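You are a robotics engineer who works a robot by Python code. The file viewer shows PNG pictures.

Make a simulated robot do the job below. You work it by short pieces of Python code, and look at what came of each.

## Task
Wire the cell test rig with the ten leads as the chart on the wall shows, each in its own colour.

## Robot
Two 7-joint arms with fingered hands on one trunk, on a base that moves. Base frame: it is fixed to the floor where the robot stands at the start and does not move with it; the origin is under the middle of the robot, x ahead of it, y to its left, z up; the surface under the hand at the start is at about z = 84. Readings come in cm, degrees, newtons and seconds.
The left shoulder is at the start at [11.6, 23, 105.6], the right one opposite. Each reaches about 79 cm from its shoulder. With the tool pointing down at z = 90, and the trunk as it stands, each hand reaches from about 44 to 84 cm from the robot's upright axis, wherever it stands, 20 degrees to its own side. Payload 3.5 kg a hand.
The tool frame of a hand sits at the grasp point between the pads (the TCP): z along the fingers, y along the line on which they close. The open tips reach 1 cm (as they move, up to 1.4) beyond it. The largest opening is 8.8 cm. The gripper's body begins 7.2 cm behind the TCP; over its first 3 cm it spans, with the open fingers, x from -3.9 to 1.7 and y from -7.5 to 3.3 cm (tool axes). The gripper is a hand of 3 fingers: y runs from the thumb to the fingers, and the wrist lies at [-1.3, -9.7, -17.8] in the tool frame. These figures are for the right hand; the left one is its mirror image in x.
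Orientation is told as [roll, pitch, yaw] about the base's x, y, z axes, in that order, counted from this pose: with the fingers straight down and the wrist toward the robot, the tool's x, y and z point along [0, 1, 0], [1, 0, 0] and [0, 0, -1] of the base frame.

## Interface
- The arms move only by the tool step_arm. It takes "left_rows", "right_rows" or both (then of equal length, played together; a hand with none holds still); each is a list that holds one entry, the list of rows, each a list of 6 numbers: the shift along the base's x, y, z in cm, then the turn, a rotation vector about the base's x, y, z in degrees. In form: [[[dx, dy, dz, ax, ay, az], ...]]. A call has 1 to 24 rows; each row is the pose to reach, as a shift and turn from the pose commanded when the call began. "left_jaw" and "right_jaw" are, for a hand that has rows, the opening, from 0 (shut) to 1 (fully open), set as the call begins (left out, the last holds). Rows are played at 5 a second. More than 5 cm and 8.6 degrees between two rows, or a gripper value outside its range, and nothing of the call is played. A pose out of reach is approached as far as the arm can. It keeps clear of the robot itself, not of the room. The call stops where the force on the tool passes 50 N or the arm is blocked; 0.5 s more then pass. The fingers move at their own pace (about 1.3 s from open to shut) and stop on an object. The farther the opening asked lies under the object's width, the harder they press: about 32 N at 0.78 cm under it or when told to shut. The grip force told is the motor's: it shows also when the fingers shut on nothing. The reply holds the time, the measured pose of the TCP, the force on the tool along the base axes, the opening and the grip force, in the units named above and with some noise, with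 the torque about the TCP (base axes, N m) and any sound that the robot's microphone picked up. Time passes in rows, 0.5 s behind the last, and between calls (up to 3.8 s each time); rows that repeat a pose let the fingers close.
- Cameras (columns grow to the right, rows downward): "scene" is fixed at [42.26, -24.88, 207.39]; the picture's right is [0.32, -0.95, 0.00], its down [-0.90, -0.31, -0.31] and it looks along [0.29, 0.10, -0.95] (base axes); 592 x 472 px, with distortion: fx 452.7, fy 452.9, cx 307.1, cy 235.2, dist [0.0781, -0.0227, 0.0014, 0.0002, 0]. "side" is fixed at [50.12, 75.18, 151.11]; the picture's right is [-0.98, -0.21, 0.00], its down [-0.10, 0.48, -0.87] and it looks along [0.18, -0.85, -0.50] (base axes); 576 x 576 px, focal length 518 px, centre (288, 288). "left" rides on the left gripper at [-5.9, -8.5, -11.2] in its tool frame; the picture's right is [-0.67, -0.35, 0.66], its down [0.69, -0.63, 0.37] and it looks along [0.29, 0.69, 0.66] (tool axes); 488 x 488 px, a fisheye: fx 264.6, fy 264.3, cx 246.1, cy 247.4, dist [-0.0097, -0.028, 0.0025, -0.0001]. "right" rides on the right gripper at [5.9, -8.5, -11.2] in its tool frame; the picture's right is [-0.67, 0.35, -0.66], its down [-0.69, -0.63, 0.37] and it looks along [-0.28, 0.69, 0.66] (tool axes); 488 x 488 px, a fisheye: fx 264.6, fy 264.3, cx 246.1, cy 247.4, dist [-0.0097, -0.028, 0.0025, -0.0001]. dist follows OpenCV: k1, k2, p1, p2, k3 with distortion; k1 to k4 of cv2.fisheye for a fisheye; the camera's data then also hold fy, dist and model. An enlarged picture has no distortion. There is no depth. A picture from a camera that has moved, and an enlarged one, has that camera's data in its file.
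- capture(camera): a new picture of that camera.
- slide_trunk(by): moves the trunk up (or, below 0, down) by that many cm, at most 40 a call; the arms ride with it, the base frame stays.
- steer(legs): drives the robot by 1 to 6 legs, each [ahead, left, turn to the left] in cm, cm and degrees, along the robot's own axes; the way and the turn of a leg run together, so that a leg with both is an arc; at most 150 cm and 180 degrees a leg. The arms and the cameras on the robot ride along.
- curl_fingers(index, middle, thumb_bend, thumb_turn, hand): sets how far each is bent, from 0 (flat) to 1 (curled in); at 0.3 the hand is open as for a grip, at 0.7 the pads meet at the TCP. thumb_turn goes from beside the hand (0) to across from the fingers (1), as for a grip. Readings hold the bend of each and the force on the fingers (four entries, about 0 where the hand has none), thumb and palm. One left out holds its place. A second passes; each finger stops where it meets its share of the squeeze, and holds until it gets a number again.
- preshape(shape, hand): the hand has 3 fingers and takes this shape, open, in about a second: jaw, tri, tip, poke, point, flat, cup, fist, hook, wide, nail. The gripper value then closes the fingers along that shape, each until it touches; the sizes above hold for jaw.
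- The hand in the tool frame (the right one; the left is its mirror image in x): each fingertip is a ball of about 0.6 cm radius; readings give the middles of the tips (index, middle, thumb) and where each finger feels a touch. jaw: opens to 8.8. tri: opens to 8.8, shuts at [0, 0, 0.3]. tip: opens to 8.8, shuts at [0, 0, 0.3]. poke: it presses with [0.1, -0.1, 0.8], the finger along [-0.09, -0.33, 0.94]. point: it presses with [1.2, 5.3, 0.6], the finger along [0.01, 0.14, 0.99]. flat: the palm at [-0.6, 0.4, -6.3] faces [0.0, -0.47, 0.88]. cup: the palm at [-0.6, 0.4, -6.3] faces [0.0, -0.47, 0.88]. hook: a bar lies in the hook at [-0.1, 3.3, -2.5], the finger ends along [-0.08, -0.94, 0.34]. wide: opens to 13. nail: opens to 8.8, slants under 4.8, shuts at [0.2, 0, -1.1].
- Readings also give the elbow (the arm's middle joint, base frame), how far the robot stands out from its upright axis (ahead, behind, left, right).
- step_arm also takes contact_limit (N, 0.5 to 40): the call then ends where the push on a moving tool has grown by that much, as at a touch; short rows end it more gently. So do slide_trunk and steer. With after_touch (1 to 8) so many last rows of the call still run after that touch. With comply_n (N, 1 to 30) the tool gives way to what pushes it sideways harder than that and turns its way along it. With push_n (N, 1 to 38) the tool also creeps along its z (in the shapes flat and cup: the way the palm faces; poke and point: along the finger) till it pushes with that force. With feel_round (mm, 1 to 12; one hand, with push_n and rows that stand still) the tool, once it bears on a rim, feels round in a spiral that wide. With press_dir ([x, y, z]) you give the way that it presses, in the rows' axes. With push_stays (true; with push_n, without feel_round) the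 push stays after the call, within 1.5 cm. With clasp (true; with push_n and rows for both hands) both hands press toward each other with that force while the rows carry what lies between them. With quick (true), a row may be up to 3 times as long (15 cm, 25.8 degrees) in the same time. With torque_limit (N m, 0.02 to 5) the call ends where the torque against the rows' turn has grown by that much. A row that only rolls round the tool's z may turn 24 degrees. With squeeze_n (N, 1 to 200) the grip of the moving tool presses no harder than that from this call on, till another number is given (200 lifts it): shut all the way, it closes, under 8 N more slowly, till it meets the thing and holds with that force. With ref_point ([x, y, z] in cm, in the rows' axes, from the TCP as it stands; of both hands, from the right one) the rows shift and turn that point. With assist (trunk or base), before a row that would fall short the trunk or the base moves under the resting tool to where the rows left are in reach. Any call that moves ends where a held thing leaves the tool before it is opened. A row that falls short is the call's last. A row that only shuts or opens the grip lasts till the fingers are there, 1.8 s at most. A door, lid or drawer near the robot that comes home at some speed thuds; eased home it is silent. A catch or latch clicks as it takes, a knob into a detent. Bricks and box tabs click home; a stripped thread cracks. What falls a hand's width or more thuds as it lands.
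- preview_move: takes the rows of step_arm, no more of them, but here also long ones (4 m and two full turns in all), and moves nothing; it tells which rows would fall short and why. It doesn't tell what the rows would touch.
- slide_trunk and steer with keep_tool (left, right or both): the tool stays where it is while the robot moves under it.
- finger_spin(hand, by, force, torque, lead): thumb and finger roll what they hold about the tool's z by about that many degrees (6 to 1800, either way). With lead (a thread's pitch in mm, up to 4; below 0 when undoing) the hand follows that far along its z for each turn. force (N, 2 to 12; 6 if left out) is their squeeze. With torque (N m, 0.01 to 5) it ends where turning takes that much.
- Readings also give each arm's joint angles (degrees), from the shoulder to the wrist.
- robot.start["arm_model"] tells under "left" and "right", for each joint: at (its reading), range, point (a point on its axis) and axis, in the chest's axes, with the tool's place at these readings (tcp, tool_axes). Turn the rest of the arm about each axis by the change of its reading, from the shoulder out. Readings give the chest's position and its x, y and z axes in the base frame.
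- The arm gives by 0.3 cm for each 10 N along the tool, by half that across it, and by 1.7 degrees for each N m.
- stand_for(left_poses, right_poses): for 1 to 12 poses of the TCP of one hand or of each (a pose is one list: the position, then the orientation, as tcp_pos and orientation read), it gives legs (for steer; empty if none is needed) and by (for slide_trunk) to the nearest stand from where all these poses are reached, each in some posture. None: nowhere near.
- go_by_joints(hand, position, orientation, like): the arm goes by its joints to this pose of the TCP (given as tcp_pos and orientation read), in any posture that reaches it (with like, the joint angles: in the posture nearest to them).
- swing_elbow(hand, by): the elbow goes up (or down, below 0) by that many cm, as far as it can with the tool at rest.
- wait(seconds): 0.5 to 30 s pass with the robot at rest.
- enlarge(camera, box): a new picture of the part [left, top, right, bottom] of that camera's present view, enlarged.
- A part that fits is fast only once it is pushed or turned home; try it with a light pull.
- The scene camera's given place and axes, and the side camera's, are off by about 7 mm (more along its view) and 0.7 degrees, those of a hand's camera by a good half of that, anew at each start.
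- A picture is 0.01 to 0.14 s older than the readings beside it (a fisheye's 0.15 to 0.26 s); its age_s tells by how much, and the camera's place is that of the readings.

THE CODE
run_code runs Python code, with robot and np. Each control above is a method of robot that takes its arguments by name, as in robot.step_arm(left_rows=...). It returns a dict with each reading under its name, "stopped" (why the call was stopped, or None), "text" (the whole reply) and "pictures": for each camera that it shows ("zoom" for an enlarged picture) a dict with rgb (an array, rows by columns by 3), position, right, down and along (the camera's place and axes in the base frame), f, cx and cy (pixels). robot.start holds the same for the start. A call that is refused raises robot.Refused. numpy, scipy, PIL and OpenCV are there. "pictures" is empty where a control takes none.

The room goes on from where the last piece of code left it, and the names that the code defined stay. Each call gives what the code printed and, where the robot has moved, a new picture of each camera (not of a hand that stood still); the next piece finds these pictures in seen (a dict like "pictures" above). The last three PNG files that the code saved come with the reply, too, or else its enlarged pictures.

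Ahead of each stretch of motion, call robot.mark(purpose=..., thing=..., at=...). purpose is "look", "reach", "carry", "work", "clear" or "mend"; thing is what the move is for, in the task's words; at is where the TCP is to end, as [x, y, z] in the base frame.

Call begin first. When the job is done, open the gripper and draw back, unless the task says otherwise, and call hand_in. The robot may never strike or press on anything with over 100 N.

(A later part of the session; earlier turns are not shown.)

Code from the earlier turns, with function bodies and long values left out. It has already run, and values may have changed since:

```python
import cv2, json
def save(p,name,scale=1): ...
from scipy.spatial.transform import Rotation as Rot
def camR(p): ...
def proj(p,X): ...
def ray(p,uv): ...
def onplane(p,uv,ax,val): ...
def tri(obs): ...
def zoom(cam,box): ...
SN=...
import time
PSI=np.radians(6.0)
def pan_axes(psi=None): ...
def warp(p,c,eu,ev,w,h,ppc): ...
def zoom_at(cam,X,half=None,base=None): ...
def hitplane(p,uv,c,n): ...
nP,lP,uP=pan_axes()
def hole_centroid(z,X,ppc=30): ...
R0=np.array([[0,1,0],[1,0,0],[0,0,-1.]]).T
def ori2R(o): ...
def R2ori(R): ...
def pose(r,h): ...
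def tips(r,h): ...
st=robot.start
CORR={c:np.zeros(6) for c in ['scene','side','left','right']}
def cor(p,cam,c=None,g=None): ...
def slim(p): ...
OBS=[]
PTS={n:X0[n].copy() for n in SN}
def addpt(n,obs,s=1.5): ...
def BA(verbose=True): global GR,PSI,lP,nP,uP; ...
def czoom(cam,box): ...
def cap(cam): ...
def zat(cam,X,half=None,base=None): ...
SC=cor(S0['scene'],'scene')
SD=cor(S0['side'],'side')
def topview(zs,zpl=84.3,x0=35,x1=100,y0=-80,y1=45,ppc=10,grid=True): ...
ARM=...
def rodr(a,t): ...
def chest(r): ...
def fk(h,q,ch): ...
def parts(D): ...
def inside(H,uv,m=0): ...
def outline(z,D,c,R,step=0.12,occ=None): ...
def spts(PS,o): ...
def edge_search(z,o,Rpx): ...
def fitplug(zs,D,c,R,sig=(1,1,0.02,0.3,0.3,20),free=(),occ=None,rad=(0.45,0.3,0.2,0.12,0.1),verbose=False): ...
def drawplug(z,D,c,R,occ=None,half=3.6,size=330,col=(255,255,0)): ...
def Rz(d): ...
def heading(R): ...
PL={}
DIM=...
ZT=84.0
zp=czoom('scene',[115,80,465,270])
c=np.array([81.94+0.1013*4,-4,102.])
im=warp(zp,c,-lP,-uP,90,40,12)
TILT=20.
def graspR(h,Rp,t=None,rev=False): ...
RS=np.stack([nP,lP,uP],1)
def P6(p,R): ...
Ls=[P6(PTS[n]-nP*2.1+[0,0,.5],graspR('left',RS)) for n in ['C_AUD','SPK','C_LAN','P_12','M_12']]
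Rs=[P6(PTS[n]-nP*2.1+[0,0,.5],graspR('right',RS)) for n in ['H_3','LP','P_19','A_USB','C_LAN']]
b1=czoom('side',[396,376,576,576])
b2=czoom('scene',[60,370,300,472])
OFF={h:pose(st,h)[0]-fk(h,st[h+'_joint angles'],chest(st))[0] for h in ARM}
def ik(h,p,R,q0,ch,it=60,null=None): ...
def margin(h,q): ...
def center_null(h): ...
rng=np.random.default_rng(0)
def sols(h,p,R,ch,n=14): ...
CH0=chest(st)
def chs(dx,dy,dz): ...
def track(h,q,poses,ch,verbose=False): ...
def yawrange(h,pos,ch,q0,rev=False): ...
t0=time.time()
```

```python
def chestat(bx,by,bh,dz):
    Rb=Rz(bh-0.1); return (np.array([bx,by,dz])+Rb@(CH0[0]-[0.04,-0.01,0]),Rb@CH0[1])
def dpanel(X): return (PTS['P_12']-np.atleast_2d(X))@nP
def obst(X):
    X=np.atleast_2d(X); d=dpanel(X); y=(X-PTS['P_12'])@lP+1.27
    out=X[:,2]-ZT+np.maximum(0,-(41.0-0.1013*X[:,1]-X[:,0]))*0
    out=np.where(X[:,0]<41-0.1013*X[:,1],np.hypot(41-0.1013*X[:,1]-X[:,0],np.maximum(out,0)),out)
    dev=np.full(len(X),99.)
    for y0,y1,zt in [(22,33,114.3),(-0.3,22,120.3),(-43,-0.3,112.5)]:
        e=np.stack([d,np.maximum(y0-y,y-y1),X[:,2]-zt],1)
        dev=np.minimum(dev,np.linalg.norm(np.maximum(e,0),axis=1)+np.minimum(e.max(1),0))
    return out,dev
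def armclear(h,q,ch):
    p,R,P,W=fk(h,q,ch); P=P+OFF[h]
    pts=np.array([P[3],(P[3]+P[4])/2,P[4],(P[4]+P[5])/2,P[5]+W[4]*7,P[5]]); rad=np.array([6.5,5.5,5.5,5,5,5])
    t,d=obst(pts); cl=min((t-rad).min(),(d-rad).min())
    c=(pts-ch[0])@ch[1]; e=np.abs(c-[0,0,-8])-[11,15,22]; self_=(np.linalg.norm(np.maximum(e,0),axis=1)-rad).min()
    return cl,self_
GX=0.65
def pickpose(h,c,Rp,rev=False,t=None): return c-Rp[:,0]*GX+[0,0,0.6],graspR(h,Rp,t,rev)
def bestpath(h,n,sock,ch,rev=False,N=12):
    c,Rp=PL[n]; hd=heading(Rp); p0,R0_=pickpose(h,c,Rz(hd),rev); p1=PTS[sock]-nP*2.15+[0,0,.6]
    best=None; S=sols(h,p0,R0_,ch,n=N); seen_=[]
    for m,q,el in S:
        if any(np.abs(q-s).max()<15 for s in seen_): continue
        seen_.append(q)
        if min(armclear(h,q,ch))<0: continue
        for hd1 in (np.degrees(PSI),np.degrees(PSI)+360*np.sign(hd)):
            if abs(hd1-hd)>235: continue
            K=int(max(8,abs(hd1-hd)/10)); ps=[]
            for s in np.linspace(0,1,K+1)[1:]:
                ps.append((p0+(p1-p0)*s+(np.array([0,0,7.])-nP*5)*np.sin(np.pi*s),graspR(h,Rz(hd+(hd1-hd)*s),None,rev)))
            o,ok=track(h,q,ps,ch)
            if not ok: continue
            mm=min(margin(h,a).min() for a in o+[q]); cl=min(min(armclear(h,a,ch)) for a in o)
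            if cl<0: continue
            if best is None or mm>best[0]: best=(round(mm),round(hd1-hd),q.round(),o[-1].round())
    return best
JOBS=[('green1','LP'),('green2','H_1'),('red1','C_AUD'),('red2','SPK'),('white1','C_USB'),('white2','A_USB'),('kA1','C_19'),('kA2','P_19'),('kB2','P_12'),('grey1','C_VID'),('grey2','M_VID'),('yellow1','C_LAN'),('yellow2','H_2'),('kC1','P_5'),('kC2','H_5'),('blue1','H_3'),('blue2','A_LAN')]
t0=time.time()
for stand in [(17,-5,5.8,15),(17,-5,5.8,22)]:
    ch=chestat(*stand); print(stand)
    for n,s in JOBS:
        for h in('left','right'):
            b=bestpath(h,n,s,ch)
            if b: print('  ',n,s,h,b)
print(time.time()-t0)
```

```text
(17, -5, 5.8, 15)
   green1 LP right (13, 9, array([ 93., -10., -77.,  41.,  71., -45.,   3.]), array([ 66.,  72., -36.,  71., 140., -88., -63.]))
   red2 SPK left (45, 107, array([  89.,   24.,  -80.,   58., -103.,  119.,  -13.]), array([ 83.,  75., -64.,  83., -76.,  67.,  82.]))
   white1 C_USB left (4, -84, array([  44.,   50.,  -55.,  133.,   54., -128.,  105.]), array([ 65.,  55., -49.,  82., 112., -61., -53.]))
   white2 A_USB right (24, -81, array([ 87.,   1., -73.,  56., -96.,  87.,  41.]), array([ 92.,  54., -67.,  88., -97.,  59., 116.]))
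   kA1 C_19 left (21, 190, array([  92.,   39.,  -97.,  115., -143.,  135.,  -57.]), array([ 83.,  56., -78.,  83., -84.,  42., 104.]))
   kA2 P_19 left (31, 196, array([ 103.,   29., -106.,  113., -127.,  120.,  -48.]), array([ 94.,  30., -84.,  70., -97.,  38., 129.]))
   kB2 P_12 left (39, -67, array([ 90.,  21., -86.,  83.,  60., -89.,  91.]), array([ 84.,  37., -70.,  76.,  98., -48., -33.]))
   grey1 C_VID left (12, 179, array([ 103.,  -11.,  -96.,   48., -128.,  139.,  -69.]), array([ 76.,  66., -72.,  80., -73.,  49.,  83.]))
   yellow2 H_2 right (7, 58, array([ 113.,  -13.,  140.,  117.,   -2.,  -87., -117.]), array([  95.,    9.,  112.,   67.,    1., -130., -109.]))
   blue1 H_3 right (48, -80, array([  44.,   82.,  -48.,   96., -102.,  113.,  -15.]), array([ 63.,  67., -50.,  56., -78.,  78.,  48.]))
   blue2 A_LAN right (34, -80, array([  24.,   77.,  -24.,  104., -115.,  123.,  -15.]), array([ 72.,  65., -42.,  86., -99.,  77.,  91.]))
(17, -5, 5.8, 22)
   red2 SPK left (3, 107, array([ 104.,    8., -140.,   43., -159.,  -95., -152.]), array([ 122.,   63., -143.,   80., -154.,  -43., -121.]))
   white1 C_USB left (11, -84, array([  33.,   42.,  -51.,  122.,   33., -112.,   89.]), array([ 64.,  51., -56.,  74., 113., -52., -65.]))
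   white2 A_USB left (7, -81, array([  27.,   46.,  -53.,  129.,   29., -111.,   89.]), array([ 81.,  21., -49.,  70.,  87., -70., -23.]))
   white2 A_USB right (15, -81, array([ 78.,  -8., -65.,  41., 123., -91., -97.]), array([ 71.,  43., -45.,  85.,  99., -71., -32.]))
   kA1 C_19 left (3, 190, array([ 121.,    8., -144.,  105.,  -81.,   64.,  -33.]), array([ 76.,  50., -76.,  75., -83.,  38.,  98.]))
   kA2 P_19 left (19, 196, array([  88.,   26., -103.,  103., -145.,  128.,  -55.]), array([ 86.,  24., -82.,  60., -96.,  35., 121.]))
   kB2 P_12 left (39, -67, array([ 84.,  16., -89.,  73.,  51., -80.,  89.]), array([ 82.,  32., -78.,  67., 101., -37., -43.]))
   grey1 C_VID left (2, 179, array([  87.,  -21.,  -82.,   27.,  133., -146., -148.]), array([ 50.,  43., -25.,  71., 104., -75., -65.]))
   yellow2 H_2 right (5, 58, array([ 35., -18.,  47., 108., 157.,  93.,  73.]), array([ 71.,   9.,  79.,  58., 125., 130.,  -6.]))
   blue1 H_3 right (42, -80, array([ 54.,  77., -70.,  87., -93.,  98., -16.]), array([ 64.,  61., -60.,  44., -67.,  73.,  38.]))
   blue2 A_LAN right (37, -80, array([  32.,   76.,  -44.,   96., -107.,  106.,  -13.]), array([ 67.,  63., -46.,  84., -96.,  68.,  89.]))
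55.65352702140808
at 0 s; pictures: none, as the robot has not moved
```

```python
def vrod(a,t):
    K=np.array([[0,-a[2],a[1]],[a[2],0,-a[0]],[-a[1],a[0],0]]); t=np.asarray(t)[...,None,None]
    return np.eye(3)+np.sin(t)*K+(1-np.cos(t))*(K@K)
def ang_about(a,u,v):
    u=u-(u@a)[...,None]*a; v=v-(v@a)[...,None]*a
    return np.arctan2(np.cross(u,v)@a,(u*v).sum(-1))
def decomp(R,a1,a2,a3):
    # R=R1 R2 R3 ; two branches
    v=R@a3; c=a1@a2; al=(c*(a2@a3)-v@a1)/(c*c-1); be=(c*(v@a1)-a2@a3)/(c*c-1); n=np.cross(a1,a2)
    g2=(1-al**2-be**2-2*al*be*c)/(n@n); ok=g2>=0; out=[]
    for s in(1,-1):
        zz=al[:,None]*a1+be[:,None]*a2+(s*np.sqrt(np.maximum(g2,0)))[:,None]*n
        t2=ang_about(a2,np.broadcast_to(a3,zz.shape),zz); t1=ang_about(a1,zz,v)
        R3=np.transpose(vrod(a1,t1)@vrod(a2,t2),(0,2,1))@R; u=np.cross(a3,a2); u/=np.linalg.norm(u)
        t3=ang_about(a3,np.broadcast_to(u,zz.shape),R3@u); out.append(np.where(ok[:,None],np.stack([t1,t2,t3],1),np.nan))
    return out
PHI=np.radians(np.arange(-60,181,4.))
def aik(h,p,R,ch):
    """returns dict branch->(q[N,7], elbow[N,3], wrist); phi=0 elbow down, 90 outward"""
    A=ARM[h]; S,E,W=A['pt'][1],A['pt'][3],A['pt'][5]; a=A['ax']
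    Rc=ch[1].T@R; pc=ch[1].T@(p-OFF[h]-ch[0]); Rt=Rc@A['R'].T; Wt=pc+Rt@(W-A['tcp']); D=np.linalg.norm(Wt-S)
    ts=np.radians(np.linspace(2,144,143)-A['at'][3]); ds=np.linalg.norm(E+vrod(a[3],ts)@(W-E)-S,axis=1)
    if not ds.min()<D<ds.max(): return None
    t4=np.interp(-D,-ds,ts); R4=vrod(a[3],t4); W1=E+R4@(W-E)
    u0=(W1-S)/D; e0=(E-S)-((E-S)@u0)*u0; e0/=np.linalg.norm(e0); F0=np.stack([u0,e0,np.cross(u0,e0)],1)
    u=(Wt-S)/D; dn=ch[1].T@[0,0,-1.]; dn=dn-(dn@u)*u; dn/=np.linalg.norm(dn); ou=np.cross(u,dn)*(1 if h=='left' else -1)
    e=np.cos(PHI)[:,None]*dn+np.sin(PHI)[:,None]*ou; F=np.stack([np.broadcast_to(u,e.shape),e,np.cross(u,e)],2); Rs=F@F0.T
    el=(S+Rs@(E-S))@ch[1].T+ch[0]+OFF[h]; Rw=np.transpose(Rs@R4,(0,2,1))@Rt
    wrap=lambda q,i: (q-A['rng'][i].mean(-1)+180)%360-180+A['rng'][i].mean(-1)
    sh=[wrap(np.degrees(t)+A['at'][:3],slice(0,3)) for t in decomp(Rs,*a[:3])]
    ms=[np.minimum(s-A['rng'][:3,0],A['rng'][:3,1]-s).min(1) for s in sh]; sh=np.where((np.nan_to_num(ms[0],nan=-99)>np.nan_to_num(ms[1],nan=-99))[:,None],sh[0],sh[1])
    out={}
    for t in decomp(Rw,*a[4:]):
        w=wrap(np.degrees(t)+A['at'][4:],slice(4,7)); q=np.c_[sh,np.full(len(PHI),np.degrees(t4)+A['at'][3]),w]
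        if np.isnan(w[:,1]).all(): continue
        out['A' if np.nanmean(w[:,1])<0 else 'B']=q
    return out,el,ch[1]@Wt+ch[0]+OFF[h]
def score(h,p,R,ch):
    r=aik(h,p,R,ch)
    if r is None: return {}
    out,el,Wr=r; A=ARM[h]; res={}
    t,d=obst(el); m=(el+Wr)/2; t2,d2=obst(m); cl=np.minimum(np.minimum(t,d)-7,np.minimum(t2,d2)-6)
    for b,q in out.items():
        mg=np.nan_to_num(np.minimum(q-A['rng'][:,0],A['rng'][:,1]-q).min(1),nan=-99); mg=np.where(cl>0,mg,-99); res[b]=(mg,q)
    return res
def dp_path(h,poses,ch):
    SS=[score(h,p,R,ch) for p,R in poses]; res={}
    for b in 'AB':
        if any(b not in s for s in SS): continue
        V=SS[0][b][0].copy(); back=[]
        for s0,s1 in zip(SS,SS[1:]):
            jump=np.nan_to_num(np.abs(s0[b][1][:,None]-s1[b][1][None]).max(2),nan=999); M=np.where(jump<28,np.minimum(V[:,None],s1[b][0][None])-1e-3*jump,-99)
            back.append(M.argmax(0)); V=M.max(0)
        i=V.argmax()
        if V[i]>0:
            j=i
            for bk in back[::-1]: j=bk[j]
            res[b]=(int(V[i]),int(np.degrees(PHI[j])),int(np.degrees(PHI[i])),SS[0][b][1][j].round(),SS[-1][b][1][i].round())
    return res
def jobpath(h,c,hd,sock,ch,rev=False):
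    p0,_=pickpose(h,c,Rz(hd),rev); p1=PTS[sock]-nP*2.15+[0,0,.6]; best={}
    for hd1 in (np.degrees(PSI),np.degrees(PSI)+360*np.sign(hd)):
        if abs(hd1-hd)>235: continue
        K=int(max(8,abs(hd1-hd)/12))
        ps=[(p0+(p1-p0)*s+(np.array([0,0,6.])-nP*4)*np.sin(np.pi*s),graspR(h,Rz(hd+(hd1-hd)*s),None,rev)) for s in np.linspace(0,1,K+1)]
        for b,v in dp_path(h,ps,ch).items(): best[h[0]+b+('+' if hd1>hd else '-')]=v
    return best
r=aik('right',*pose(st,'right'),CH0); print(r[0]['A'][np.argmin(np.linalg.norm(r[1]-st['right_elbow'],axis=1))],np.degrees(PHI[np.argmin(np.linalg.norm(r[1]-st['right_elbow'],axis=1))]))
JOBS=[('green1','LP'),('green2','H_1'),('red1','C_AUD'),('red2','SPK'),('white1','C_USB'),('white2','A_USB'),('kA1','M_12'),('kA2','P_12'),('kB2','C_19'),('kB1','P_19'),('grey1','C_VID'),('grey2','M_VID'),('yellow1','C_LAN'),('yellow2','H_2'),('kC1','P_5'),('kC2','H_5'),('blue1','H_3'),('blue2','A_LAN')]
t0=time.time()
for stand in [(17,-4,5.8,8),(17,-4,5.8,15),(17,-4,5.8,22),(17,-4,0,15)]:
    ch=chestat(*stand); print(stand)
    for n,s in JOBS:
        b={}
        for h in('left','right'): b.update(jobpath(h,PL[n][0],heading(PL[n][1]),s,ch))
        print('  ',n,s,{k:v[:3] for k,v in b.items()})
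print(time.time()-t0)
```

```text
[ 137.67   82.77  -68.62   98.41  141.46 -124.3    91.48] 84.0
(17, -4, 5.8, 8)
   green1 LP {'rA+': (22, 100, 24), 'rB+': (14, 64, 80)}
   green2 H_1 {'rA+': (31, 100, 36), 'rB+': (13, 68, 76)}
   red1 C_AUD {'lA+': (4, 144, 144), 'lB+': (32, 116, 124)}
   red2 SPK {'lA+': (4, 68, 68), 'lB+': (50, 108, 108)}
   white1 C_USB {'lA-': (1, 52, 4), 'rA-': (24, 68, 80), 'rB-': (28, 104, 136)}
   white2 A_USB {'rA-': (28, 72, 76), 'rB-': (32, 100, 124)}
   kA1 M_12 {'lA-': (3, 168, 28), 'lB+': (24, 128, 132), 'rA-': (3, 156, 160), 'rB-': (10, 104, 152)}
   kA2 P_12 {'lA-': (6, 172, 59), 'lB+': (27, 132, 132), 'rA-': (5, 164, 156), 'rB-': (21, 100, 136)}
   kB2 C_19 {'lA-': (32, 52, 24), 'rA-': (29, 44, 48), 'rB-': (43, 88, 80)}
   kB1 P_19 {'lA-': (42, 100, 64), 'lB-': (4, 12, -16), 'rA-': (30, 44, 48), 'rB-': (31, 92, 124)}
   grey1 C_VID {'lB+': (15, 104, 136), 'rB-': (17, 124, 104)}
   grey2 M_VID {'lB+': (2, 104, 144), 'rA+': (1, 168, 52), 'rB-': (28, 128, 140)}
   yellow1 C_LAN {'rA+': (21, 40, 24), 'rB+': (2, 72, 40)}
   yellow2 H_2 {'rA+': (21, 44, 4), 'rB+': (5, 72, 80)}
   kC1 P_5 {'rA-': (1, 92, 80), 'rB-': (43, 108, 116)}
   kC2 H_5 {'rA-': (1, 92, 80), 'rB-': (37, 119, 119)}
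   blue1 H_3 {'rB-': (44, 116, 112)}
   blue2 A_LAN {'rB-': (34, 104, 48)}
(17, -4, 5.8, 15)
   green1 LP {}
   green2 H_1 {'rA+': (26, 96, 24), 'rB+': (12, 64, 80)}
   red1 C_AUD {}
   red2 SPK {'lA+': (15, 56, 59), 'lB+': (44, 100, 112)}
   white1 C_USB {'lA-': (7, -12, -36), 'lB-': (7, -20, -24), 'rA-': (20, 76, 72), 'rB-': (22, 96, 140)}
   white2 A_USB {'lA-': (2, 12, -12), 'lB-': (2, 20, -16), 'rA-': (26, 80, 72), 'rB-': (27, 96, 128)}
   kA1 M_12 {'lA-': (0, 168, 36), 'lB+': (31, 119, 128), 'rA-': (1, 92, 59), 'rB-': (2, 92, 152)}
   kA2 P_12 {'lA-': (3, 172, 68), 'lA+': (4, 92, 59), 'lB+': (33, 116, 59), 'rA-': (7, 80, 56), 'rB-': (16, 92, 140)}
   kB2 C_19 {'lA-': (36, 72, 44), 'lB-': (9, 4, -24), 'rA-': (39, 44, 80), 'rB-': (39, 88, 119)}
   kB1 P_19 {'lA-': (37, 96, 72), 'lB-': (3, 0, -24)}
   grey1 C_VID {'lA+': (2, 84, 68), 'lB+': (8, 92, 24)}
   grey2 M_VID {'rA-': (0, 92, 80), 'rB-': (35, 116, 64)}
   yellow1 C_LAN {'rA+': (25, 8, 20), 'rB+': (2, -24, -24)}
   yellow2 H_2 {'rA+': (27, 40, -12), 'rB+': (9, -24, -32)}
   kC1 P_5 {'rA-': (12, 88, 68), 'rB-': (46, 112, 112)}
   kC2 H_5 {'rA-': (12, 84, 64), 'rB-': (43, 116, 119)}
   blue1 H_3 {'rA-': (8, 84, 52), 'rB-': (48, 104, 59)}
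   blue2 A_LAN {'rA-': (8, 84, 68), 'rB-': (36, 104, 52)}
(17, -4, 5.8, 22)
   green1 LP {}
   green2 H_1 {'rA+': (19, 88, 8), 'rB+': (11, 56, 80)}
   red1 C_AUD {}
   red2 SPK {'lA+': (26, 52, 48), 'lB+': (34, 92, 124)}
   white1 C_USB {'lA-': (15, -12, -28), 'lB-': (7, -16, -40)}
   white2 A_USB {'lA-': (10, 0, -4), 'lB-': (3, -20, -20), 'rA-': (19, 84, 119), 'rB-': (19, 88, 52)}
   kA1 M_12 {'lA-': (2, -28, 52), 'lA+': (7, 88, 72), 'lB+': (33, 112, 59)}
   kA2 P_12 {'lA-': (1, -28, 64), 'lA+': (15, 92, 52), 'lB+': (33, 112, 124), 'rA-': (8, 84, 59), 'rB-': (8, 84, 24)}
   kB2 C_19 {'lA-': (36, 88, 48), 'lB-': (3, -12, -28)}
   kB1 P_19 {'lA-': (30, 92, 72), 'lB-': (0, -12, -32)}
   grey1 C_VID {}
   grey2 M_VID {'rA-': (11, 88, 59), 'rB-': (37, 112, 124)}
   yellow1 C_LAN {'rA+': (32, 20, 44), 'rB+': (0, -36, -32)}
   yellow2 H_2 {'rA+': (34, 20, -28), 'rB+': (3, -36, -44)}
   kC1 P_5 {'rA-': (23, 76, 48), 'rB-': (53, 108, 108)}
   kC2 H_5 {'rA-': (22, 76, 56), 'rB-': (50, 112, 116)}
   blue1 H_3 {'rA-': (19, 76, 32), 'rB-': (32, 96, 40)}
   blue2 A_LAN {'rA-': (19, 72, 64), 'rB-': (40, 116, 119)}
(17, -4, 0, 15)
   green1 LP {}
   green2 H_1 {'rA+': (16, 96, 16), 'rB+': (14, 76, 76)}
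   red1 C_AUD {'lA+': (15, 59, 64), 'lB+': (38, 112, 119)}
   red2 SPK {'lA+': (15, 59, 64), 'lB+': (45, 100, 112)}
   white1 C_USB {'lA-': (2, 8, 0), 'lB-': (2, -24, -16)}
   white2 A_USB {'rA-': (16, 84, 104), 'rB-': (16, 96, 128)}
   kA1 M_12 {'lB+': (25, 124, 52)}
   kA2 P_12 {'lA+': (6, 92, 64), 'lB+': (28, 124, 56), 'rA-': (5, 80, 48), 'rB-': (6, 92, 144)}
   kB2 C_19 {'lA-': (29, 40, 40), 'lB-': (11, 0, -24)}
   kB1 P_19 {'lA-': (44, 96, 84), 'lB-': (5, 0, -24)}
   grey1 C_VID {'lA+': (4, 88, 84), 'lB+': (19, 96, 36)}
   grey2 M_VID {'lB+': (7, 92, 28), 'rA+': (1, 168, 56), 'rB-': (30, 112, 108)}
   yellow1 C_LAN {'rA+': (31, 12, 52), 'rB+': (0, -24, -24)}
   yellow2 H_2 {'rA+': (31, 40, -20), 'rB+': (9, -24, -44)}
   kC1 P_5 {'rA-': (10, 84, 64), 'rB-': (53, 108, 108)}
   kC2 H_5 {'rA-': (11, 80, 59), 'rB-': (49, 112, 112)}
   blue1 H_3 {'rA-': (8, 80, 48), 'rB-': (38, 104, 48)}
   blue2 A_LAN {'rA-': (8, 84, 80), 'rB-': (40, 112, 116)}
8.940826416015625
at 0 s; pictures: none, as the robot has not moved
```

```python
def brief(r,hs=('left','right')):
    print('t',r['clock'],'stopped:',r['stopped'])
    for h in hs:
        print(' ',h,np.array(r[h+'_tcp_pos']),np.array(r[h+'_orientation']),'F',np.array(r[h+'_wrist_force']),'w',r[h+'_gripper_width'],'g',r[h+'_gripper_force'],'q',np.array(r[h+'_joint angles']).round())
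robot.mark(purpose='reach',thing='cell test rig',at=[67.4,16.3,128.2])
r=robot.slide_trunk(by=10); print(r['stopped'],r['chest position'],r['chest axes'])
r=robot.steer(legs=[[17.5,-4,5.7]]); LAST=r
print(r['text'])
```

```text
None [1.71, -0.0, 114.74] [[0.9897, 0.0001, -0.1435], [0.0, 1.0, 0.0004], [0.1435, -0.0004, 0.9897]]
clock: 3.9
left_tcp_pos: [67.27, 16.87, 128.19]
left_orientation: [0.1, 0.1, 5.7]
left_wrist_force: [-1.0, -0.3, 0.1]
left_moment: [-0.02, 0.02, -0.01]
left_gripper_width: 8.77
left_gripper_force: 0.0
left_shape: jaw
left_bend: [0.3, 0.3, 0.3, 0.97]
left_finger forces: [0.0, 0.0, 0.0, 0.1, 0.0, 0.1]
left_fingertips: [[-0.46, 4.86, 0.22], [0.88, 4.97, 0.34], [-0.02, -4.96, 0.09]]
left_joint angles: [129.8, 65.4, -76.8, 91.4, 129.9, -109.7, 90.8]
left_elbow: [40.24, 37.45, 134.96]
right_tcp_pos: [69.53, -22.72, 129.67]
right_orientation: [0.2, 0.0, 5.7]
right_wrist_force: [0.9, 0.0, -0.9]
right_moment: [0.0, 0.01, 0.0]
right_gripper_width: 8.77
right_gripper_force: 0.0
right_shape: jaw
right_bend: [0.3, 0.3, 0.3, 0.97]
right_finger forces: [0.0, 0.0, 0.0, 0.0, 0.0, 0.1]
right_fingertips: [[0.47, 4.92, 0.22], [-0.9, 4.96, 0.3], [-0.01, -4.99, 0.2]]
right_joint angles: [124.3, 77.8, -68.8, 93.2, 133.5, -115.8, 83.4]
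right_elbow: [44.86, -44.64, 132.19]
trunk travel left (down, up): [-22.5, 23.0]
robot x, y, heading: [17.52, -3.13, 5.7]
stands out: [57.7, 25.3, 44.9, 50.4]
chest position: [19.29, -3.03, 114.74]
chest axes: [[0.9848, 0.0966, -0.144], [-0.0976, 0.9952, 0.0005], [0.1434, 0.0135, 0.9896]]
at 4 s; pictures: scene, right, left, side
```

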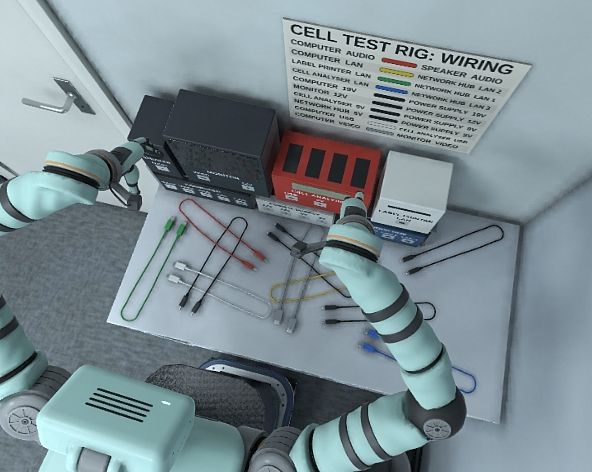

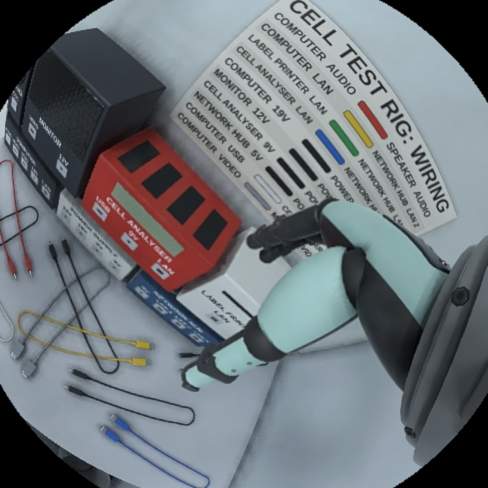

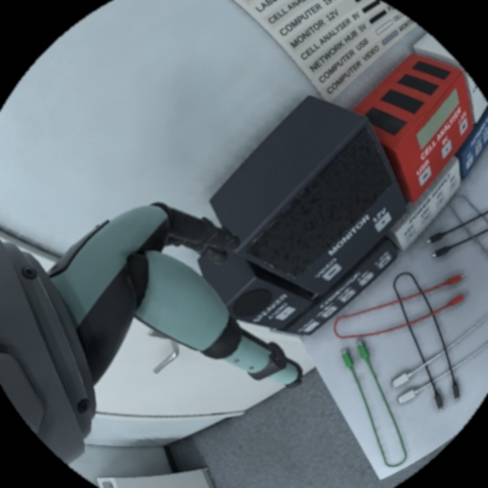

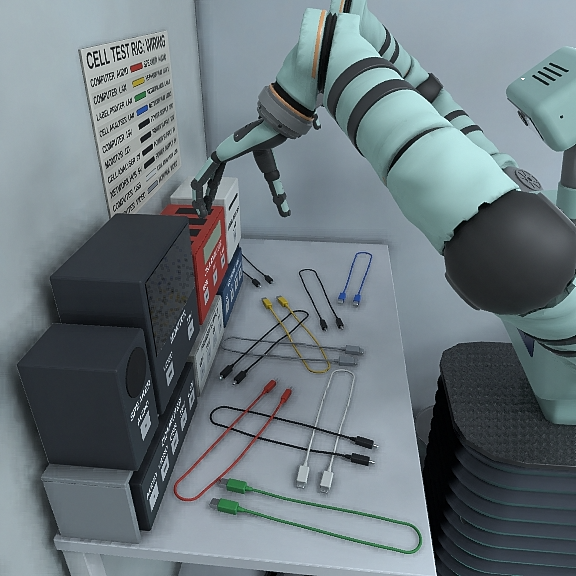

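```python
CH1=chest(LAST)
for h in ARM:
    print(h,pose(LAST,h)[0]-fk(h,LAST[h+'_joint angles'],CH1)[0],OFF[h],fk(h,LAST[h+'_joint angles'],CH1)[2][1])
def chestat(bx,by,bh,dz):
    pit=np.radians(16.58-0.833*dz); loc=np.array([5.86-0.419*dz,0,103.95+1.079*dz]); Rb=Rz(bh)
    return (np.array([bx,by,0])+Rb@loc,Rb@Rot.from_euler('y',pit).as_matrix())
print(chestat(17.52,-3.13,5.7,10),CH1)
for stand in [(17.52,-3.13,5.7,10),(17.52,-3.13,5.7,4),(20,-3,5.7,10),(20,-3,5.7,5)]:
    ch=chestat(*stand); print(stand)
    for n,s in JOBS:
        b={}
        for h in('left','right'): b.update(jobpath(h,PL[n][0],heading(PL[n][1]),s,ch))
        print('  ',n,s,{k:v[:3] for k,v in b.items() if v[0]>5})
b1=czoom('side',[396,320,576,500]); b2=czoom('scene',[130,330,330,472]); save(b1,'a.png'); save(b2,'b.png')
```

```text
left [ 0.57 -0.09 -0.25] [ 0.39 -0.02 -0.5 ] [ 22.48  20.5  117.14]
right [ 0.66  0.04 -0.3 ] [ 0.5  -0.04 -0.4 ] [ 27.08 -25.46 116.97]
(array([ 19.18,  -2.96, 114.74]), array([[ 0.98, -0.1 ,  0.14],
       [ 0.1 ,  1.  ,  0.01],
       [-0.14,  0.  ,  0.99]])) (array([ 19.29,  -3.03, 114.74]), array([[ 0.98, -0.1 ,  0.14],
       [ 0.1 ,  1.  ,  0.01],
       [-0.14,  0.  ,  0.99]]))
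(17.52, -3.13, 5.7, 10)
   green1 LP {}
   green2 H_1 {'rA+': (25, 100, 20), 'rB+': (19, 64, 80)}
   red1 C_AUD {}
   red2 SPK {'lA+': (9, 56, 59), 'lB+': (33, 108, 119)}
   white1 C_USB {'lA-': (12, 16, 24), 'lB-': (11, -8, -36)}
   white2 A_USB {'lA-': (6, 12, -12), 'lB-': (6, 24, -16), 'rA-': (23, 76, 59), 'rB-': (25, 100, 128)}
   kA1 M_12 {'lB+': (36, 119, 124)}
   kA2 P_12 {'lA-': (6, 168, 56), 'lB+': (38, 116, 119), 'rB-': (16, 100, 144)}
   kB2 C_19 {'lA-': (37, 100, 36), 'lB-': (9, 8, -28)}
   kB1 P_19 {'lA-': (32, 100, 56)}
   grey1 C_VID {}
   grey2 M_VID {'rB-': (35, 116, 108)}
   yellow1 C_LAN {'rA+': (33, 12, 44)}
   yellow2 H_2 {'rA+': (33, 40, -16), 'rB+': (10, -28, -40)}
   kC1 P_5 {'rB-': (50, 112, 112)}
   kC2 H_5 {'rB-': (50, 112, 112)}
   blue1 H_3 {'rB-': (24, 100, 36)}
   blue2 A_LAN {'rB-': (45, 108, 112)}
(17.52, -3.13, 5.7, 4)
   green1 LP {'rA+': (24, 104, 28), 'rB+': (17, 68, 72)}
   green2 H_1 {'rA+': (33, 104, 32), 'rB+': (16, 68, 80)}
   red1 C_AUD {'lB+': (21, 132, 128)}
   red2 SPK {'lB+': (48, 112, 108)}
   white1 C_USB {'rA-': (24, 59, 64), 'rB-': (30, 104, 136)}
   white2 A_USB {'rA-': (28, 64, 68), 'rB-': (34, 104, 119)}
   kA1 M_12 {'lA-': (6, 168, 12), 'lB+': (25, 128, 132), 'rB-': (13, 108, 148)}
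   kA2 P_12 {'lB+': (28, 132, 132), 'rA-': (6, 164, 152), 'rB-': (24, 104, 136)}
   kB2 C_19 {'lA-': (36, 68, 20), 'rA-': (24, 44, 56), 'rB-': (46, 88, 112)}
   kB1 P_19 {'lA-': (41, 104, 56), 'lB-': (6, 16, -16), 'rA-': (25, 48, 52), 'rB-': (26, 96, 132)}
   grey1 C_VID {'lB+': (13, 116, 136), 'rB-': (18, 124, 108)}
   grey2 M_VID {'rB-': (28, 128, 140)}
   yellow1 C_LAN {'rA+': (23, 48, 36)}
   yellow2 H_2 {'rA+': (23, 48, 8), 'rB+': (10, 72, 80)}
   kC1 P_5 {'rB-': (46, 112, 112)}
   kC2 H_5 {'rB-': (38, 112, 119)}
   blue1 H_3 {'rB-': (46, 112, 108)}
   blue2 A_LAN {'rB-': (36, 116, 108)}
(20, -3, 5.7, 10)
   green1 LP {}
   green2 H_1 {'rA+': (27, 100, 24), 'rB+': (15, 68, 80)}
   red1 C_AUD {}
   red2 SPK {'lA+': (9, 56, 59), 'lB+': (41, 104, 116)}
   white1 C_USB {'lA-': (7, 20, 24), 'rA-': (20, 72, 80), 'rB-': (22, 100, 136)}
   white2 A_USB {'rA-': (26, 76, 76), 'rB-': (28, 100, 119)}
   kA1 M_12 {'lB+': (31, 124, 128)}
   kA2 P_12 {'lA-': (7, 172, 59), 'lB+': (33, 124, 124), 'rB-': (17, 96, 140)}
   kB2 C_19 {'lA-': (38, 88, 36), 'lB-': (10, 8, -24), 'rA-': (35, 44, 68), 'rB-': (37, 88, 124)}
   kB1 P_19 {'lA-': (35, 100, 64)}
   grey1 C_VID {}
   grey2 M_VID {'rB-': (33, 119, 132)}
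   yellow1 C_LAN {'rA+': (26, 20, 28)}
   yellow2 H_2 {'rA+': (27, 44, -4), 'rB+': (6, -32, -28)}
   kC1 P_5 {'rB-': (48, 112, 112)}
   kC2 H_5 {'rB-': (44, 116, 116)}
   blue1 H_3 {'rB-': (43, 108, 56)}
   blue2 A_LAN {'rB-': (39, 124, 116)}
(20, -3, 5.7, 5)
   green1 LP {'rA+': (25, 104, 32), 'rB+': (14, 68, 76)}
   green2 H_1 {'rA+': (29, 100, 16), 'rB+': (12, 68, 80)}
   red1 C_AUD {'lB+': (35, 119, 119)}
   red2 SPK {'lB+': (50, 108, 108)}
   white1 C_USB {'rA-': (26, 64, 84), 'rB-': (31, 104, 132)}
   white2 A_USB {'rA-': (29, 68, 72), 'rB-': (34, 104, 119)}
   kA1 M_12 {'lB+': (22, 128, 136), 'rB-': (13, 108, 148)}
   kA2 P_12 {'lB+': (25, 132, 136), 'rB-': (23, 104, 136)}
   kB2 C_19 {'lA-': (31, 59, 24), 'rA-': (25, 44, 59), 'rB-': (42, 84, 76)}
   kB1 P_19 {'lA-': (41, 104, 64), 'rA-': (26, 44, 48), 'rB-': (42, 88, 68)}
   grey1 C_VID {'lB+': (14, 108, 136), 'rB-': (24, 128, 108)}
   grey2 M_VID {'rB-': (24, 128, 148)}
   yellow1 C_LAN {'rA+': (19, 48, 32)}
   yellow2 H_2 {'rA+': (19, 44, 12), 'rB+': (8, 72, 80)}
   kC1 P_5 {'rB-': (41, 108, 116)}
   kC2 H_5 {'rB-': (33, 119, 119)}
   blue1 H_3 {'rB-': (42, 112, 108)}
   blue2 A_LAN {'rB-': (32, 108, 48)}
at 4 s; pictures: a.png, b.png
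```

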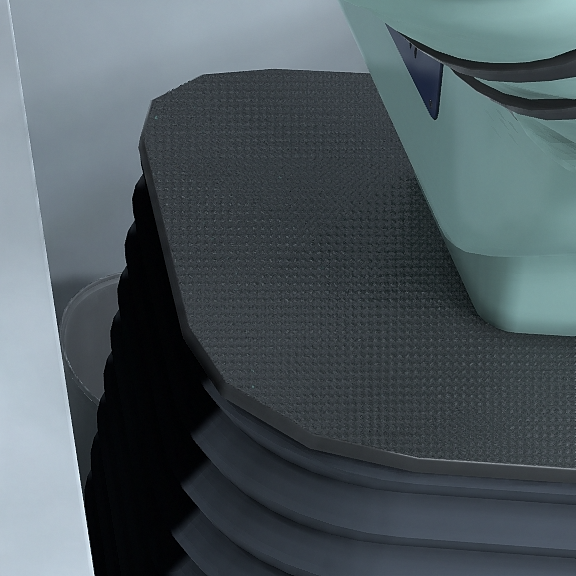

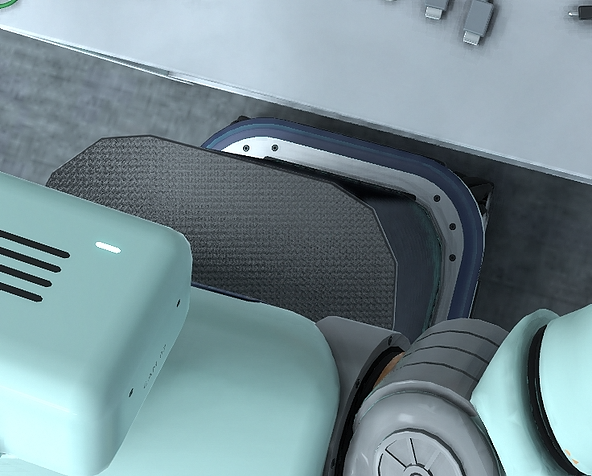

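```python
from scipy.spatial.transform import Slerp
from scipy.interpolate import PchipInterpolator
def rv(R): return np.degrees(Rot.from_matrix(R).as_rotvec())
def unrv(v): return Rot.from_rotvec(np.radians(v)).as_matrix()
def yawsplit(R):
    """R = Rz(yaw) @ tilt @ R0"""
    M=R@R0.T; q=Rot.from_matrix(M).as_quat(); yaw=np.degrees(2*np.arctan2(q[2],q[3])); yaw=(yaw+180)%360-180
    return yaw,rv(Rz(-yaw)@M)
def mkpath(p0,R0_,wps,vmax=3.2,wmax=7.5,N=None,ease=True):
    """wps: (p,R[,yaw unwrapped]); returns poses on a smooth path"""
    y0,t0_=yawsplit(R0_); K=[np.r_[p0,y0,t0_]]
    for w in wps:
        y,t=yawsplit(w[1]); ref=K[-1][3]+(w[2] if len(w)>2 else 0); y=ref+(y-ref+180)%360-180; K.append(np.r_[w[0],y,t])
    K=np.array(K); d=np.diff(K,axis=0); seg=np.maximum(np.maximum(np.linalg.norm(d[:,:3],axis=1)/vmax,np.linalg.norm(d[:,3:],axis=1)/wmax),1e-3)
    s=np.r_[0,np.cumsum(seg)]; f=PchipInterpolator(s,K); u=np.linspace(0,s[-1],600); Kf=f(u); d=np.diff(Kf,axis=0)
    L=np.r_[0,np.cumsum(np.maximum(np.linalg.norm(d[:,:3],axis=1)/vmax,np.linalg.norm(d[:,3:],axis=1)/wmax)+1e-9)]
    n=N or int(np.ceil(L[-1]+(2 if ease else 0))); n=max(n,1)
    if ease and n>3:
        w=np.minimum(1,np.minimum(np.arange(n)+1,n-np.arange(n))/2.6); c=np.cumsum(w)/w.sum()
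    else: c=(np.arange(n)+1)/n
    return [(k[:3],Rz(k[3])@unrv(k[4:])@R0) for k in f(np.interp(c*L[-1],L,u))]
def torows(poses,p0,R0_):
    rows=[]; prev=np.zeros(3)
    for p,R in poses:
        v=rv(R@R0_.T); n=np.linalg.norm(v)
        if n>90:
            alt=v-360*v/n
            if np.linalg.norm(alt-prev)<np.linalg.norm(v-prev): v=alt
        prev=v; rows.append([float(a) for a in np.r_[p-p0,v]])
    return rows
def upd(r):
    global LAST
    if 'left_tcp_pos' in r: LAST=r
    return r
def cur(h): return pose(LAST,h)
def plan(paths,**kw):
    P={h:mkpath(*cur(h),w,**kw) for h,w in paths.items()}; n=max(len(v) for v in P.values())
    kw=dict(kw); kw['N']=n
    return {h:mkpath(*cur(h),w,**kw) for h,w in paths.items()}
def preview(P):
    a={}
    for h,ps in P.items():
        idx=np.unique(np.linspace(0,len(ps)-1,min(24,len(ps))).round().astype(int)); a[h+'_rows']=[torows([ps[i] for i in idx],*cur(h))]
    return robot.preview_move(**a)['text']
def play(P,jaw={},show=True,**kw):
    n=len(next(iter(P.values()))); k=int(np.ceil(n/24)); cuts=np.linspace(0,n,k+1).round().astype(int); base={h:cur(h) for h in P}
    for a,b in zip(cuts,cuts[1:]):
        args={h+'_rows':[torows(P[h][a:b],*base[h])] for h in P}
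        if a==0: args.update({h+'_jaw':float(v) for h,v in jaw.items()})
        r=upd(robot.step_arm(**args,**kw)); base={h:P[h][b-1] for h in P}
        if r['stopped']: break
    if show: brief(r,list(P))
    return r
def jawfor(w): return w/8.8
def graspp(h,c,Rp,ztcp=1.45): 
    p=c-Rp[:,0]*GX; p[2]=ZT+ztcp; return p,graspR(h,Rz(heading(Rp)))
def mark(purpose,thing,at): robot.mark(purpose=purpose,thing=thing,at=[round(float(a),1) for a in at])
h='right'; c,Rp=PL['yellow2']; pg,Rg=graspp(h,c,Rp)
P=plan({h:[(pg+[-1.5,0,16],Rg),(pg+[0,0,4.5],Rg)]}); print(len(P[h]),preview(P))
pi_=PTS['H_2']-nP*2.15+[0,0,0.8]; Ri=graspR(h,RS)
print(preview({h:P[h]+mkpath(*P[h][-1],[(pg,Rg),(pg+[0,0,4],Rg),(pi_-nP*3,Ri),(pi_,Ri)])}))
mark('reach','yellow lead, first plug',pg)
r=play(P,jaw={h:jawfor(2.7)}); print(r['text'])
```

```text
15 every row is in reach
right fingertips at the last pose, as now bent (base frame): [[76.2, -28.3, 89.8], [77.1, -29.3, 90.2], [68.6, -34.7, 90.1]]
every row is in reach
right fingertips at the last pose, as now bent (base frame): [[82.0, -28.4, 88.6], [83.3, -28.1, 89.0], [83.4, -38.2, 88.9]]
t 8.0 stopped: None
  right [ 72.58 -31.58  90.26] [-19.9   0.1  37.2] F [ 0.4 -0.9  0.2] w 2.5 g 0.0 q [ 64.  87. -70. 116.  63. -49.  40.]
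clock: 8.0
left_tcp_pos: [67.13, 16.97, 128.24]
left_orientation: [0.1, 0.1, 5.7]
left_wrist_force: [-0.3, -0.1, 0.3]
left_moment: [0.01, -0.02, 0.01]
left_gripper_width: 8.77
left_gripper_force: 0.0
left_shape: jaw
left_bend: [0.3, 0.3, 0.3, 0.97]
left_finger forces: [0.1, 0.0, 0.1, 0.0, 0.0, 0.1]
left_fingertips: [[-0.46, 4.86, 0.22], [0.88, 4.97, 0.34], [-0.02, -4.96, 0.09]]
left_joint angles: [129.7, 65.3, -76.8, 91.3, 129.8, -109.6, 90.8]
left_elbow: [39.96, 37.88, 134.76]
right_tcp_pos: [72.58, -31.58, 90.26]
right_orientation: [-19.9, 0.1, 37.2]
right_wrist_force: [0.4, -0.9, 0.2]
right_moment: [-0.02, 0.0, -0.01]
right_gripper_width: 2.5
right_gripper_force: 0.0
right_shape: jaw
right_bend: [0.58, 0.58, 0.59, 1.0]
right_finger forces: [0.1, 0.0, 0.0, 0.1, 0.0, 0.0]
right_fingertips: [[0.52, 1.91, 0.31], [-0.85, 1.87, 0.34], [-0.03, -2.05, 0.3]]
right_joint angles: [63.7, 87.1, -70.3, 115.7, 63.2, -49.3, 39.9]
right_elbow: [42.14, -52.06, 117.15]
right joints allow a turn about the tool's z of: [90.0, -260.0]
trunk travel left (down, up): [-22.5, 23.0]
robot x, y, heading: [17.5, -3.13, 5.7]
stands out: [57.6, 25.3, 44.9, 58.6]
chest position: [19.14, -3.03, 114.83]
chest axes: [[0.9851, 0.0967, -0.1423], [-0.0975, 0.9952, 0.0007], [0.1417, 0.0132, 0.9898]]
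at 8 s; pictures: scene, right, side
```

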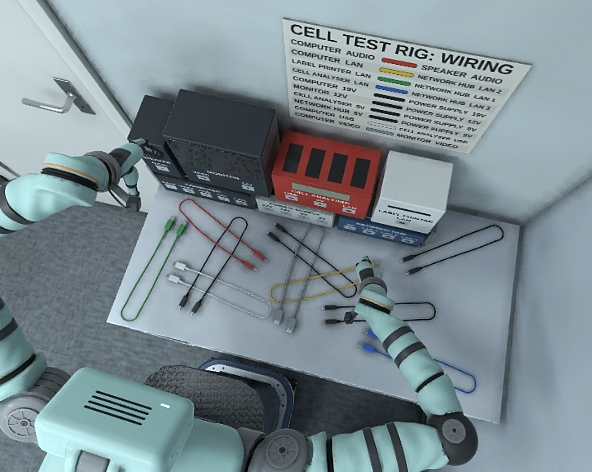

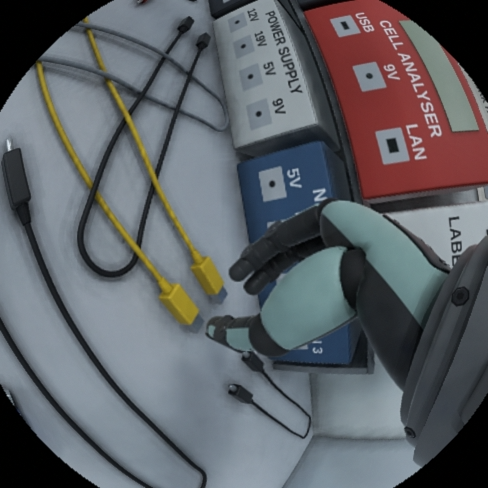

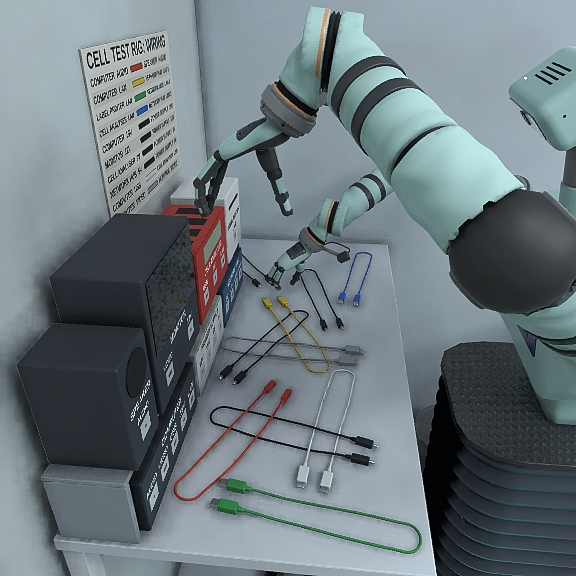

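```python
GID=[0]
def addsock(cam,names,tol=0.45,show=True):
    GID[0]+=1; g=cam+str(GID[0]); b=cap(cam); ims=[]
    for n in names:
        raw=zoom_at(cam,PTS[n],base=b); z=cor(raw,cam)
        try: Xc,info=hole_centroid(z,PTS[n])
        except Exception as e: print(n,'fail'); continue
        ok=np.hypot(*info[:2])<tol and 0.35<info[2]<1.8 and 0.35<info[3]<1.15
        print(' ',cam,n,np.array(info),ok)
        if ok: OBS.append((cam,slim(raw),proj(z,Xc)[0],n,1.0,g))
        ims.append(warp(z,PTS[n],-lP,-uP,4,3.4,25))
    return np.hstack(ims)
i1=addsock('right',['P_12','P_19','P_5','P_9','H_5','A_USB','A_9','A_LAN'])
i2=addsock('left',['SPK','M_VID','M_12','A_USB','A_9','C_VID','C_USB','C_19'])
old={n:PTS[n].copy() for n in SN}; BA(False); print(CORR); print({n:PTS[n]-old[n] for n in ['SPK','C_AUD','P_12','H_3','LP']})
T=tips(LAST,'right'); zs=[zat('right',c,half=60),zat('side',c+[0,0,2.5])]
c2,R2_,E,q=fitplug(zs,DIM['lan'],c,Rp,sig=(1,1,.3,1,1,20)); print(c,c2,heading(Rp),heading(R2_),q)
def drawtips(z,T):
    im=z['rgb'].copy()
    for t in T:
        u,v=proj(z,t)[0]; cv2.circle(im,(int(u),int(v)),int(0.6*z['f']/np.linalg.norm(t-z['position'])),(0,255,255),1)
    w=dict(z); w['rgb']=im; return w
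zt=zat('right',T.mean(0),half=60)
save(np.vstack([i1,i2]),'a.png')
save(np.hstack([drawplug(zs[0],E,c2,R2_,size=488),drawtips(zt,T)['rgb'],drawplug(drawtips(zs[1],T),E,c2,R2_,size=488,half=8)]),'b.png')
```

```text
right P_12 [-0.01 -0.31  0.7   0.67] True
  right P_19 [-0.01 -0.31  0.7   0.7 ] True
  right P_5 [-0.02 -0.33  0.7   0.67] True
  right P_9 [-0.04 -0.35  0.73  0.7 ] True
  right H_5 [-0.03 -0.37  0.7   0.67] True
  right A_USB [-0.08 -0.32  1.37  0.63] True
  right A_9 [-0.07 -0.33  0.7   0.67] True
  right A_LAN [-0.08 -0.36  1.37  0.93] True
  left SPK [0.01 0.09 0.5  0.47] True
  left M_VID [0.05 0.04 1.57 0.63] True
  left M_12 [0.08 0.05 0.7  0.7 ] True
  left A_USB [ 0.12 -0.01  1.37  0.6 ] True
  left A_9 [ 0.12 -0.03  0.7   0.7 ] True
  left C_VID [0.05 0.05 1.57 0.6 ] True
  left C_USB [0.07 0.07 1.4  0.6 ] True
  left C_19 [0.08 0.03 0.7  0.67] True
{'scene': array([ 0.35,  0.07, -0.16, -0.28, -0.55, -0.63]), 'side': array([ 0.43, -0.51,  0.32, -0.14,  0.13,  0.25]), 'left': array([ 0.26, -0.12, -0.36, -0.04,  0.11,  0.11]), 'right': array([ 0.12, -0.07,  0.26,  0.39,  0.41, -0.18])}
{'SPK': array([-0.04, -0.12,  0.23]), 'C_AUD': array([ 0.  , -0.12,  0.29]), 'P_12': array([-0.03, -0.02,  0.29]), 'H_3': array([-0.07,  0.15,  0.29]), 'LP': array([-0.11,  0.11,  0.24])}
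[ 73.26 -32.14  84.61] [ 73.29 -32.03  84.91] -52.56097584012715 -52.501333230666795 0.8484848484848485
at 8 s; pictures: a.png, b.png
```

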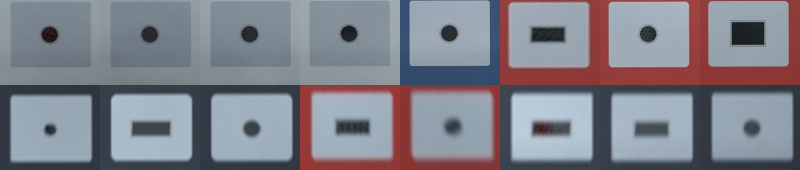

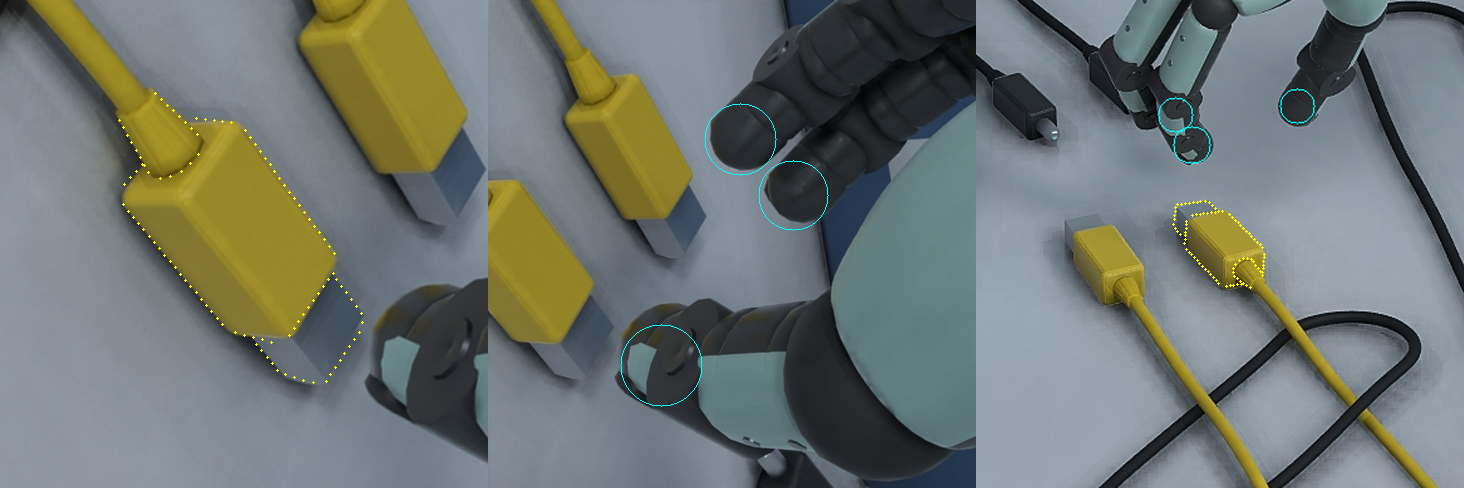

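```python
ZT=84.28
PL['yellow2']=(c2,R2_)
def moveto(h,p,R,hold=0,jaw=None,show=True,vmax=3.2,wmax=7.5,N=None,**kw):
    P=plan({h:[(p,R)]},vmax=vmax,wmax=wmax,N=N); P[h]+=[P[h][-1]]*hold
    return play(P,jaw={} if jaw is None else {h:jaw},show=show,**kw)
def fing(r,h): print('  tips',np.array(r[h+'_fingertips']).tolist(),'ff',r[h+'_finger forces'],'M',r[h+'_moment'],'| base z',tips(r,h)[:,2]); 
def extra(r):
    for l in r['text'].split('\n'):
        if not l.startswith(('left_','right_','clock','trunk travel','robot x','stands out','chest ','left joints','right joints')): print('  >',l)
pg,Rg=graspp(h,c2,R2_,1.10); print(pg)
mark('reach','yellow lead, first plug',pg)
r=moveto(h,pg,Rg,vmax=1.0,contact_limit=3); fing(r,h); extra(r)
```

```text
[ 72.9  -31.51  85.38]
t 10.5 stopped: None
  right [ 72.93 -31.55  85.3 ] [-19.9  -0.3  37.7] F [ 0.6  0.  -0.7] w 2.5 g 0.0 q [ 58.  82. -70. 111.  53. -45.  42.]
  tips [[0.52, 1.91, 0.31], [-0.85, 1.87, 0.34], [-0.03, -2.05, 0.3]] ff [0.0, 0.0, 0.0, 0.0, 0.0, 0.1] M [0.02, -0.01, -0.02] | base z [84.84 85.28 85.02]
at 10 s; pictures: scene, right, side
```

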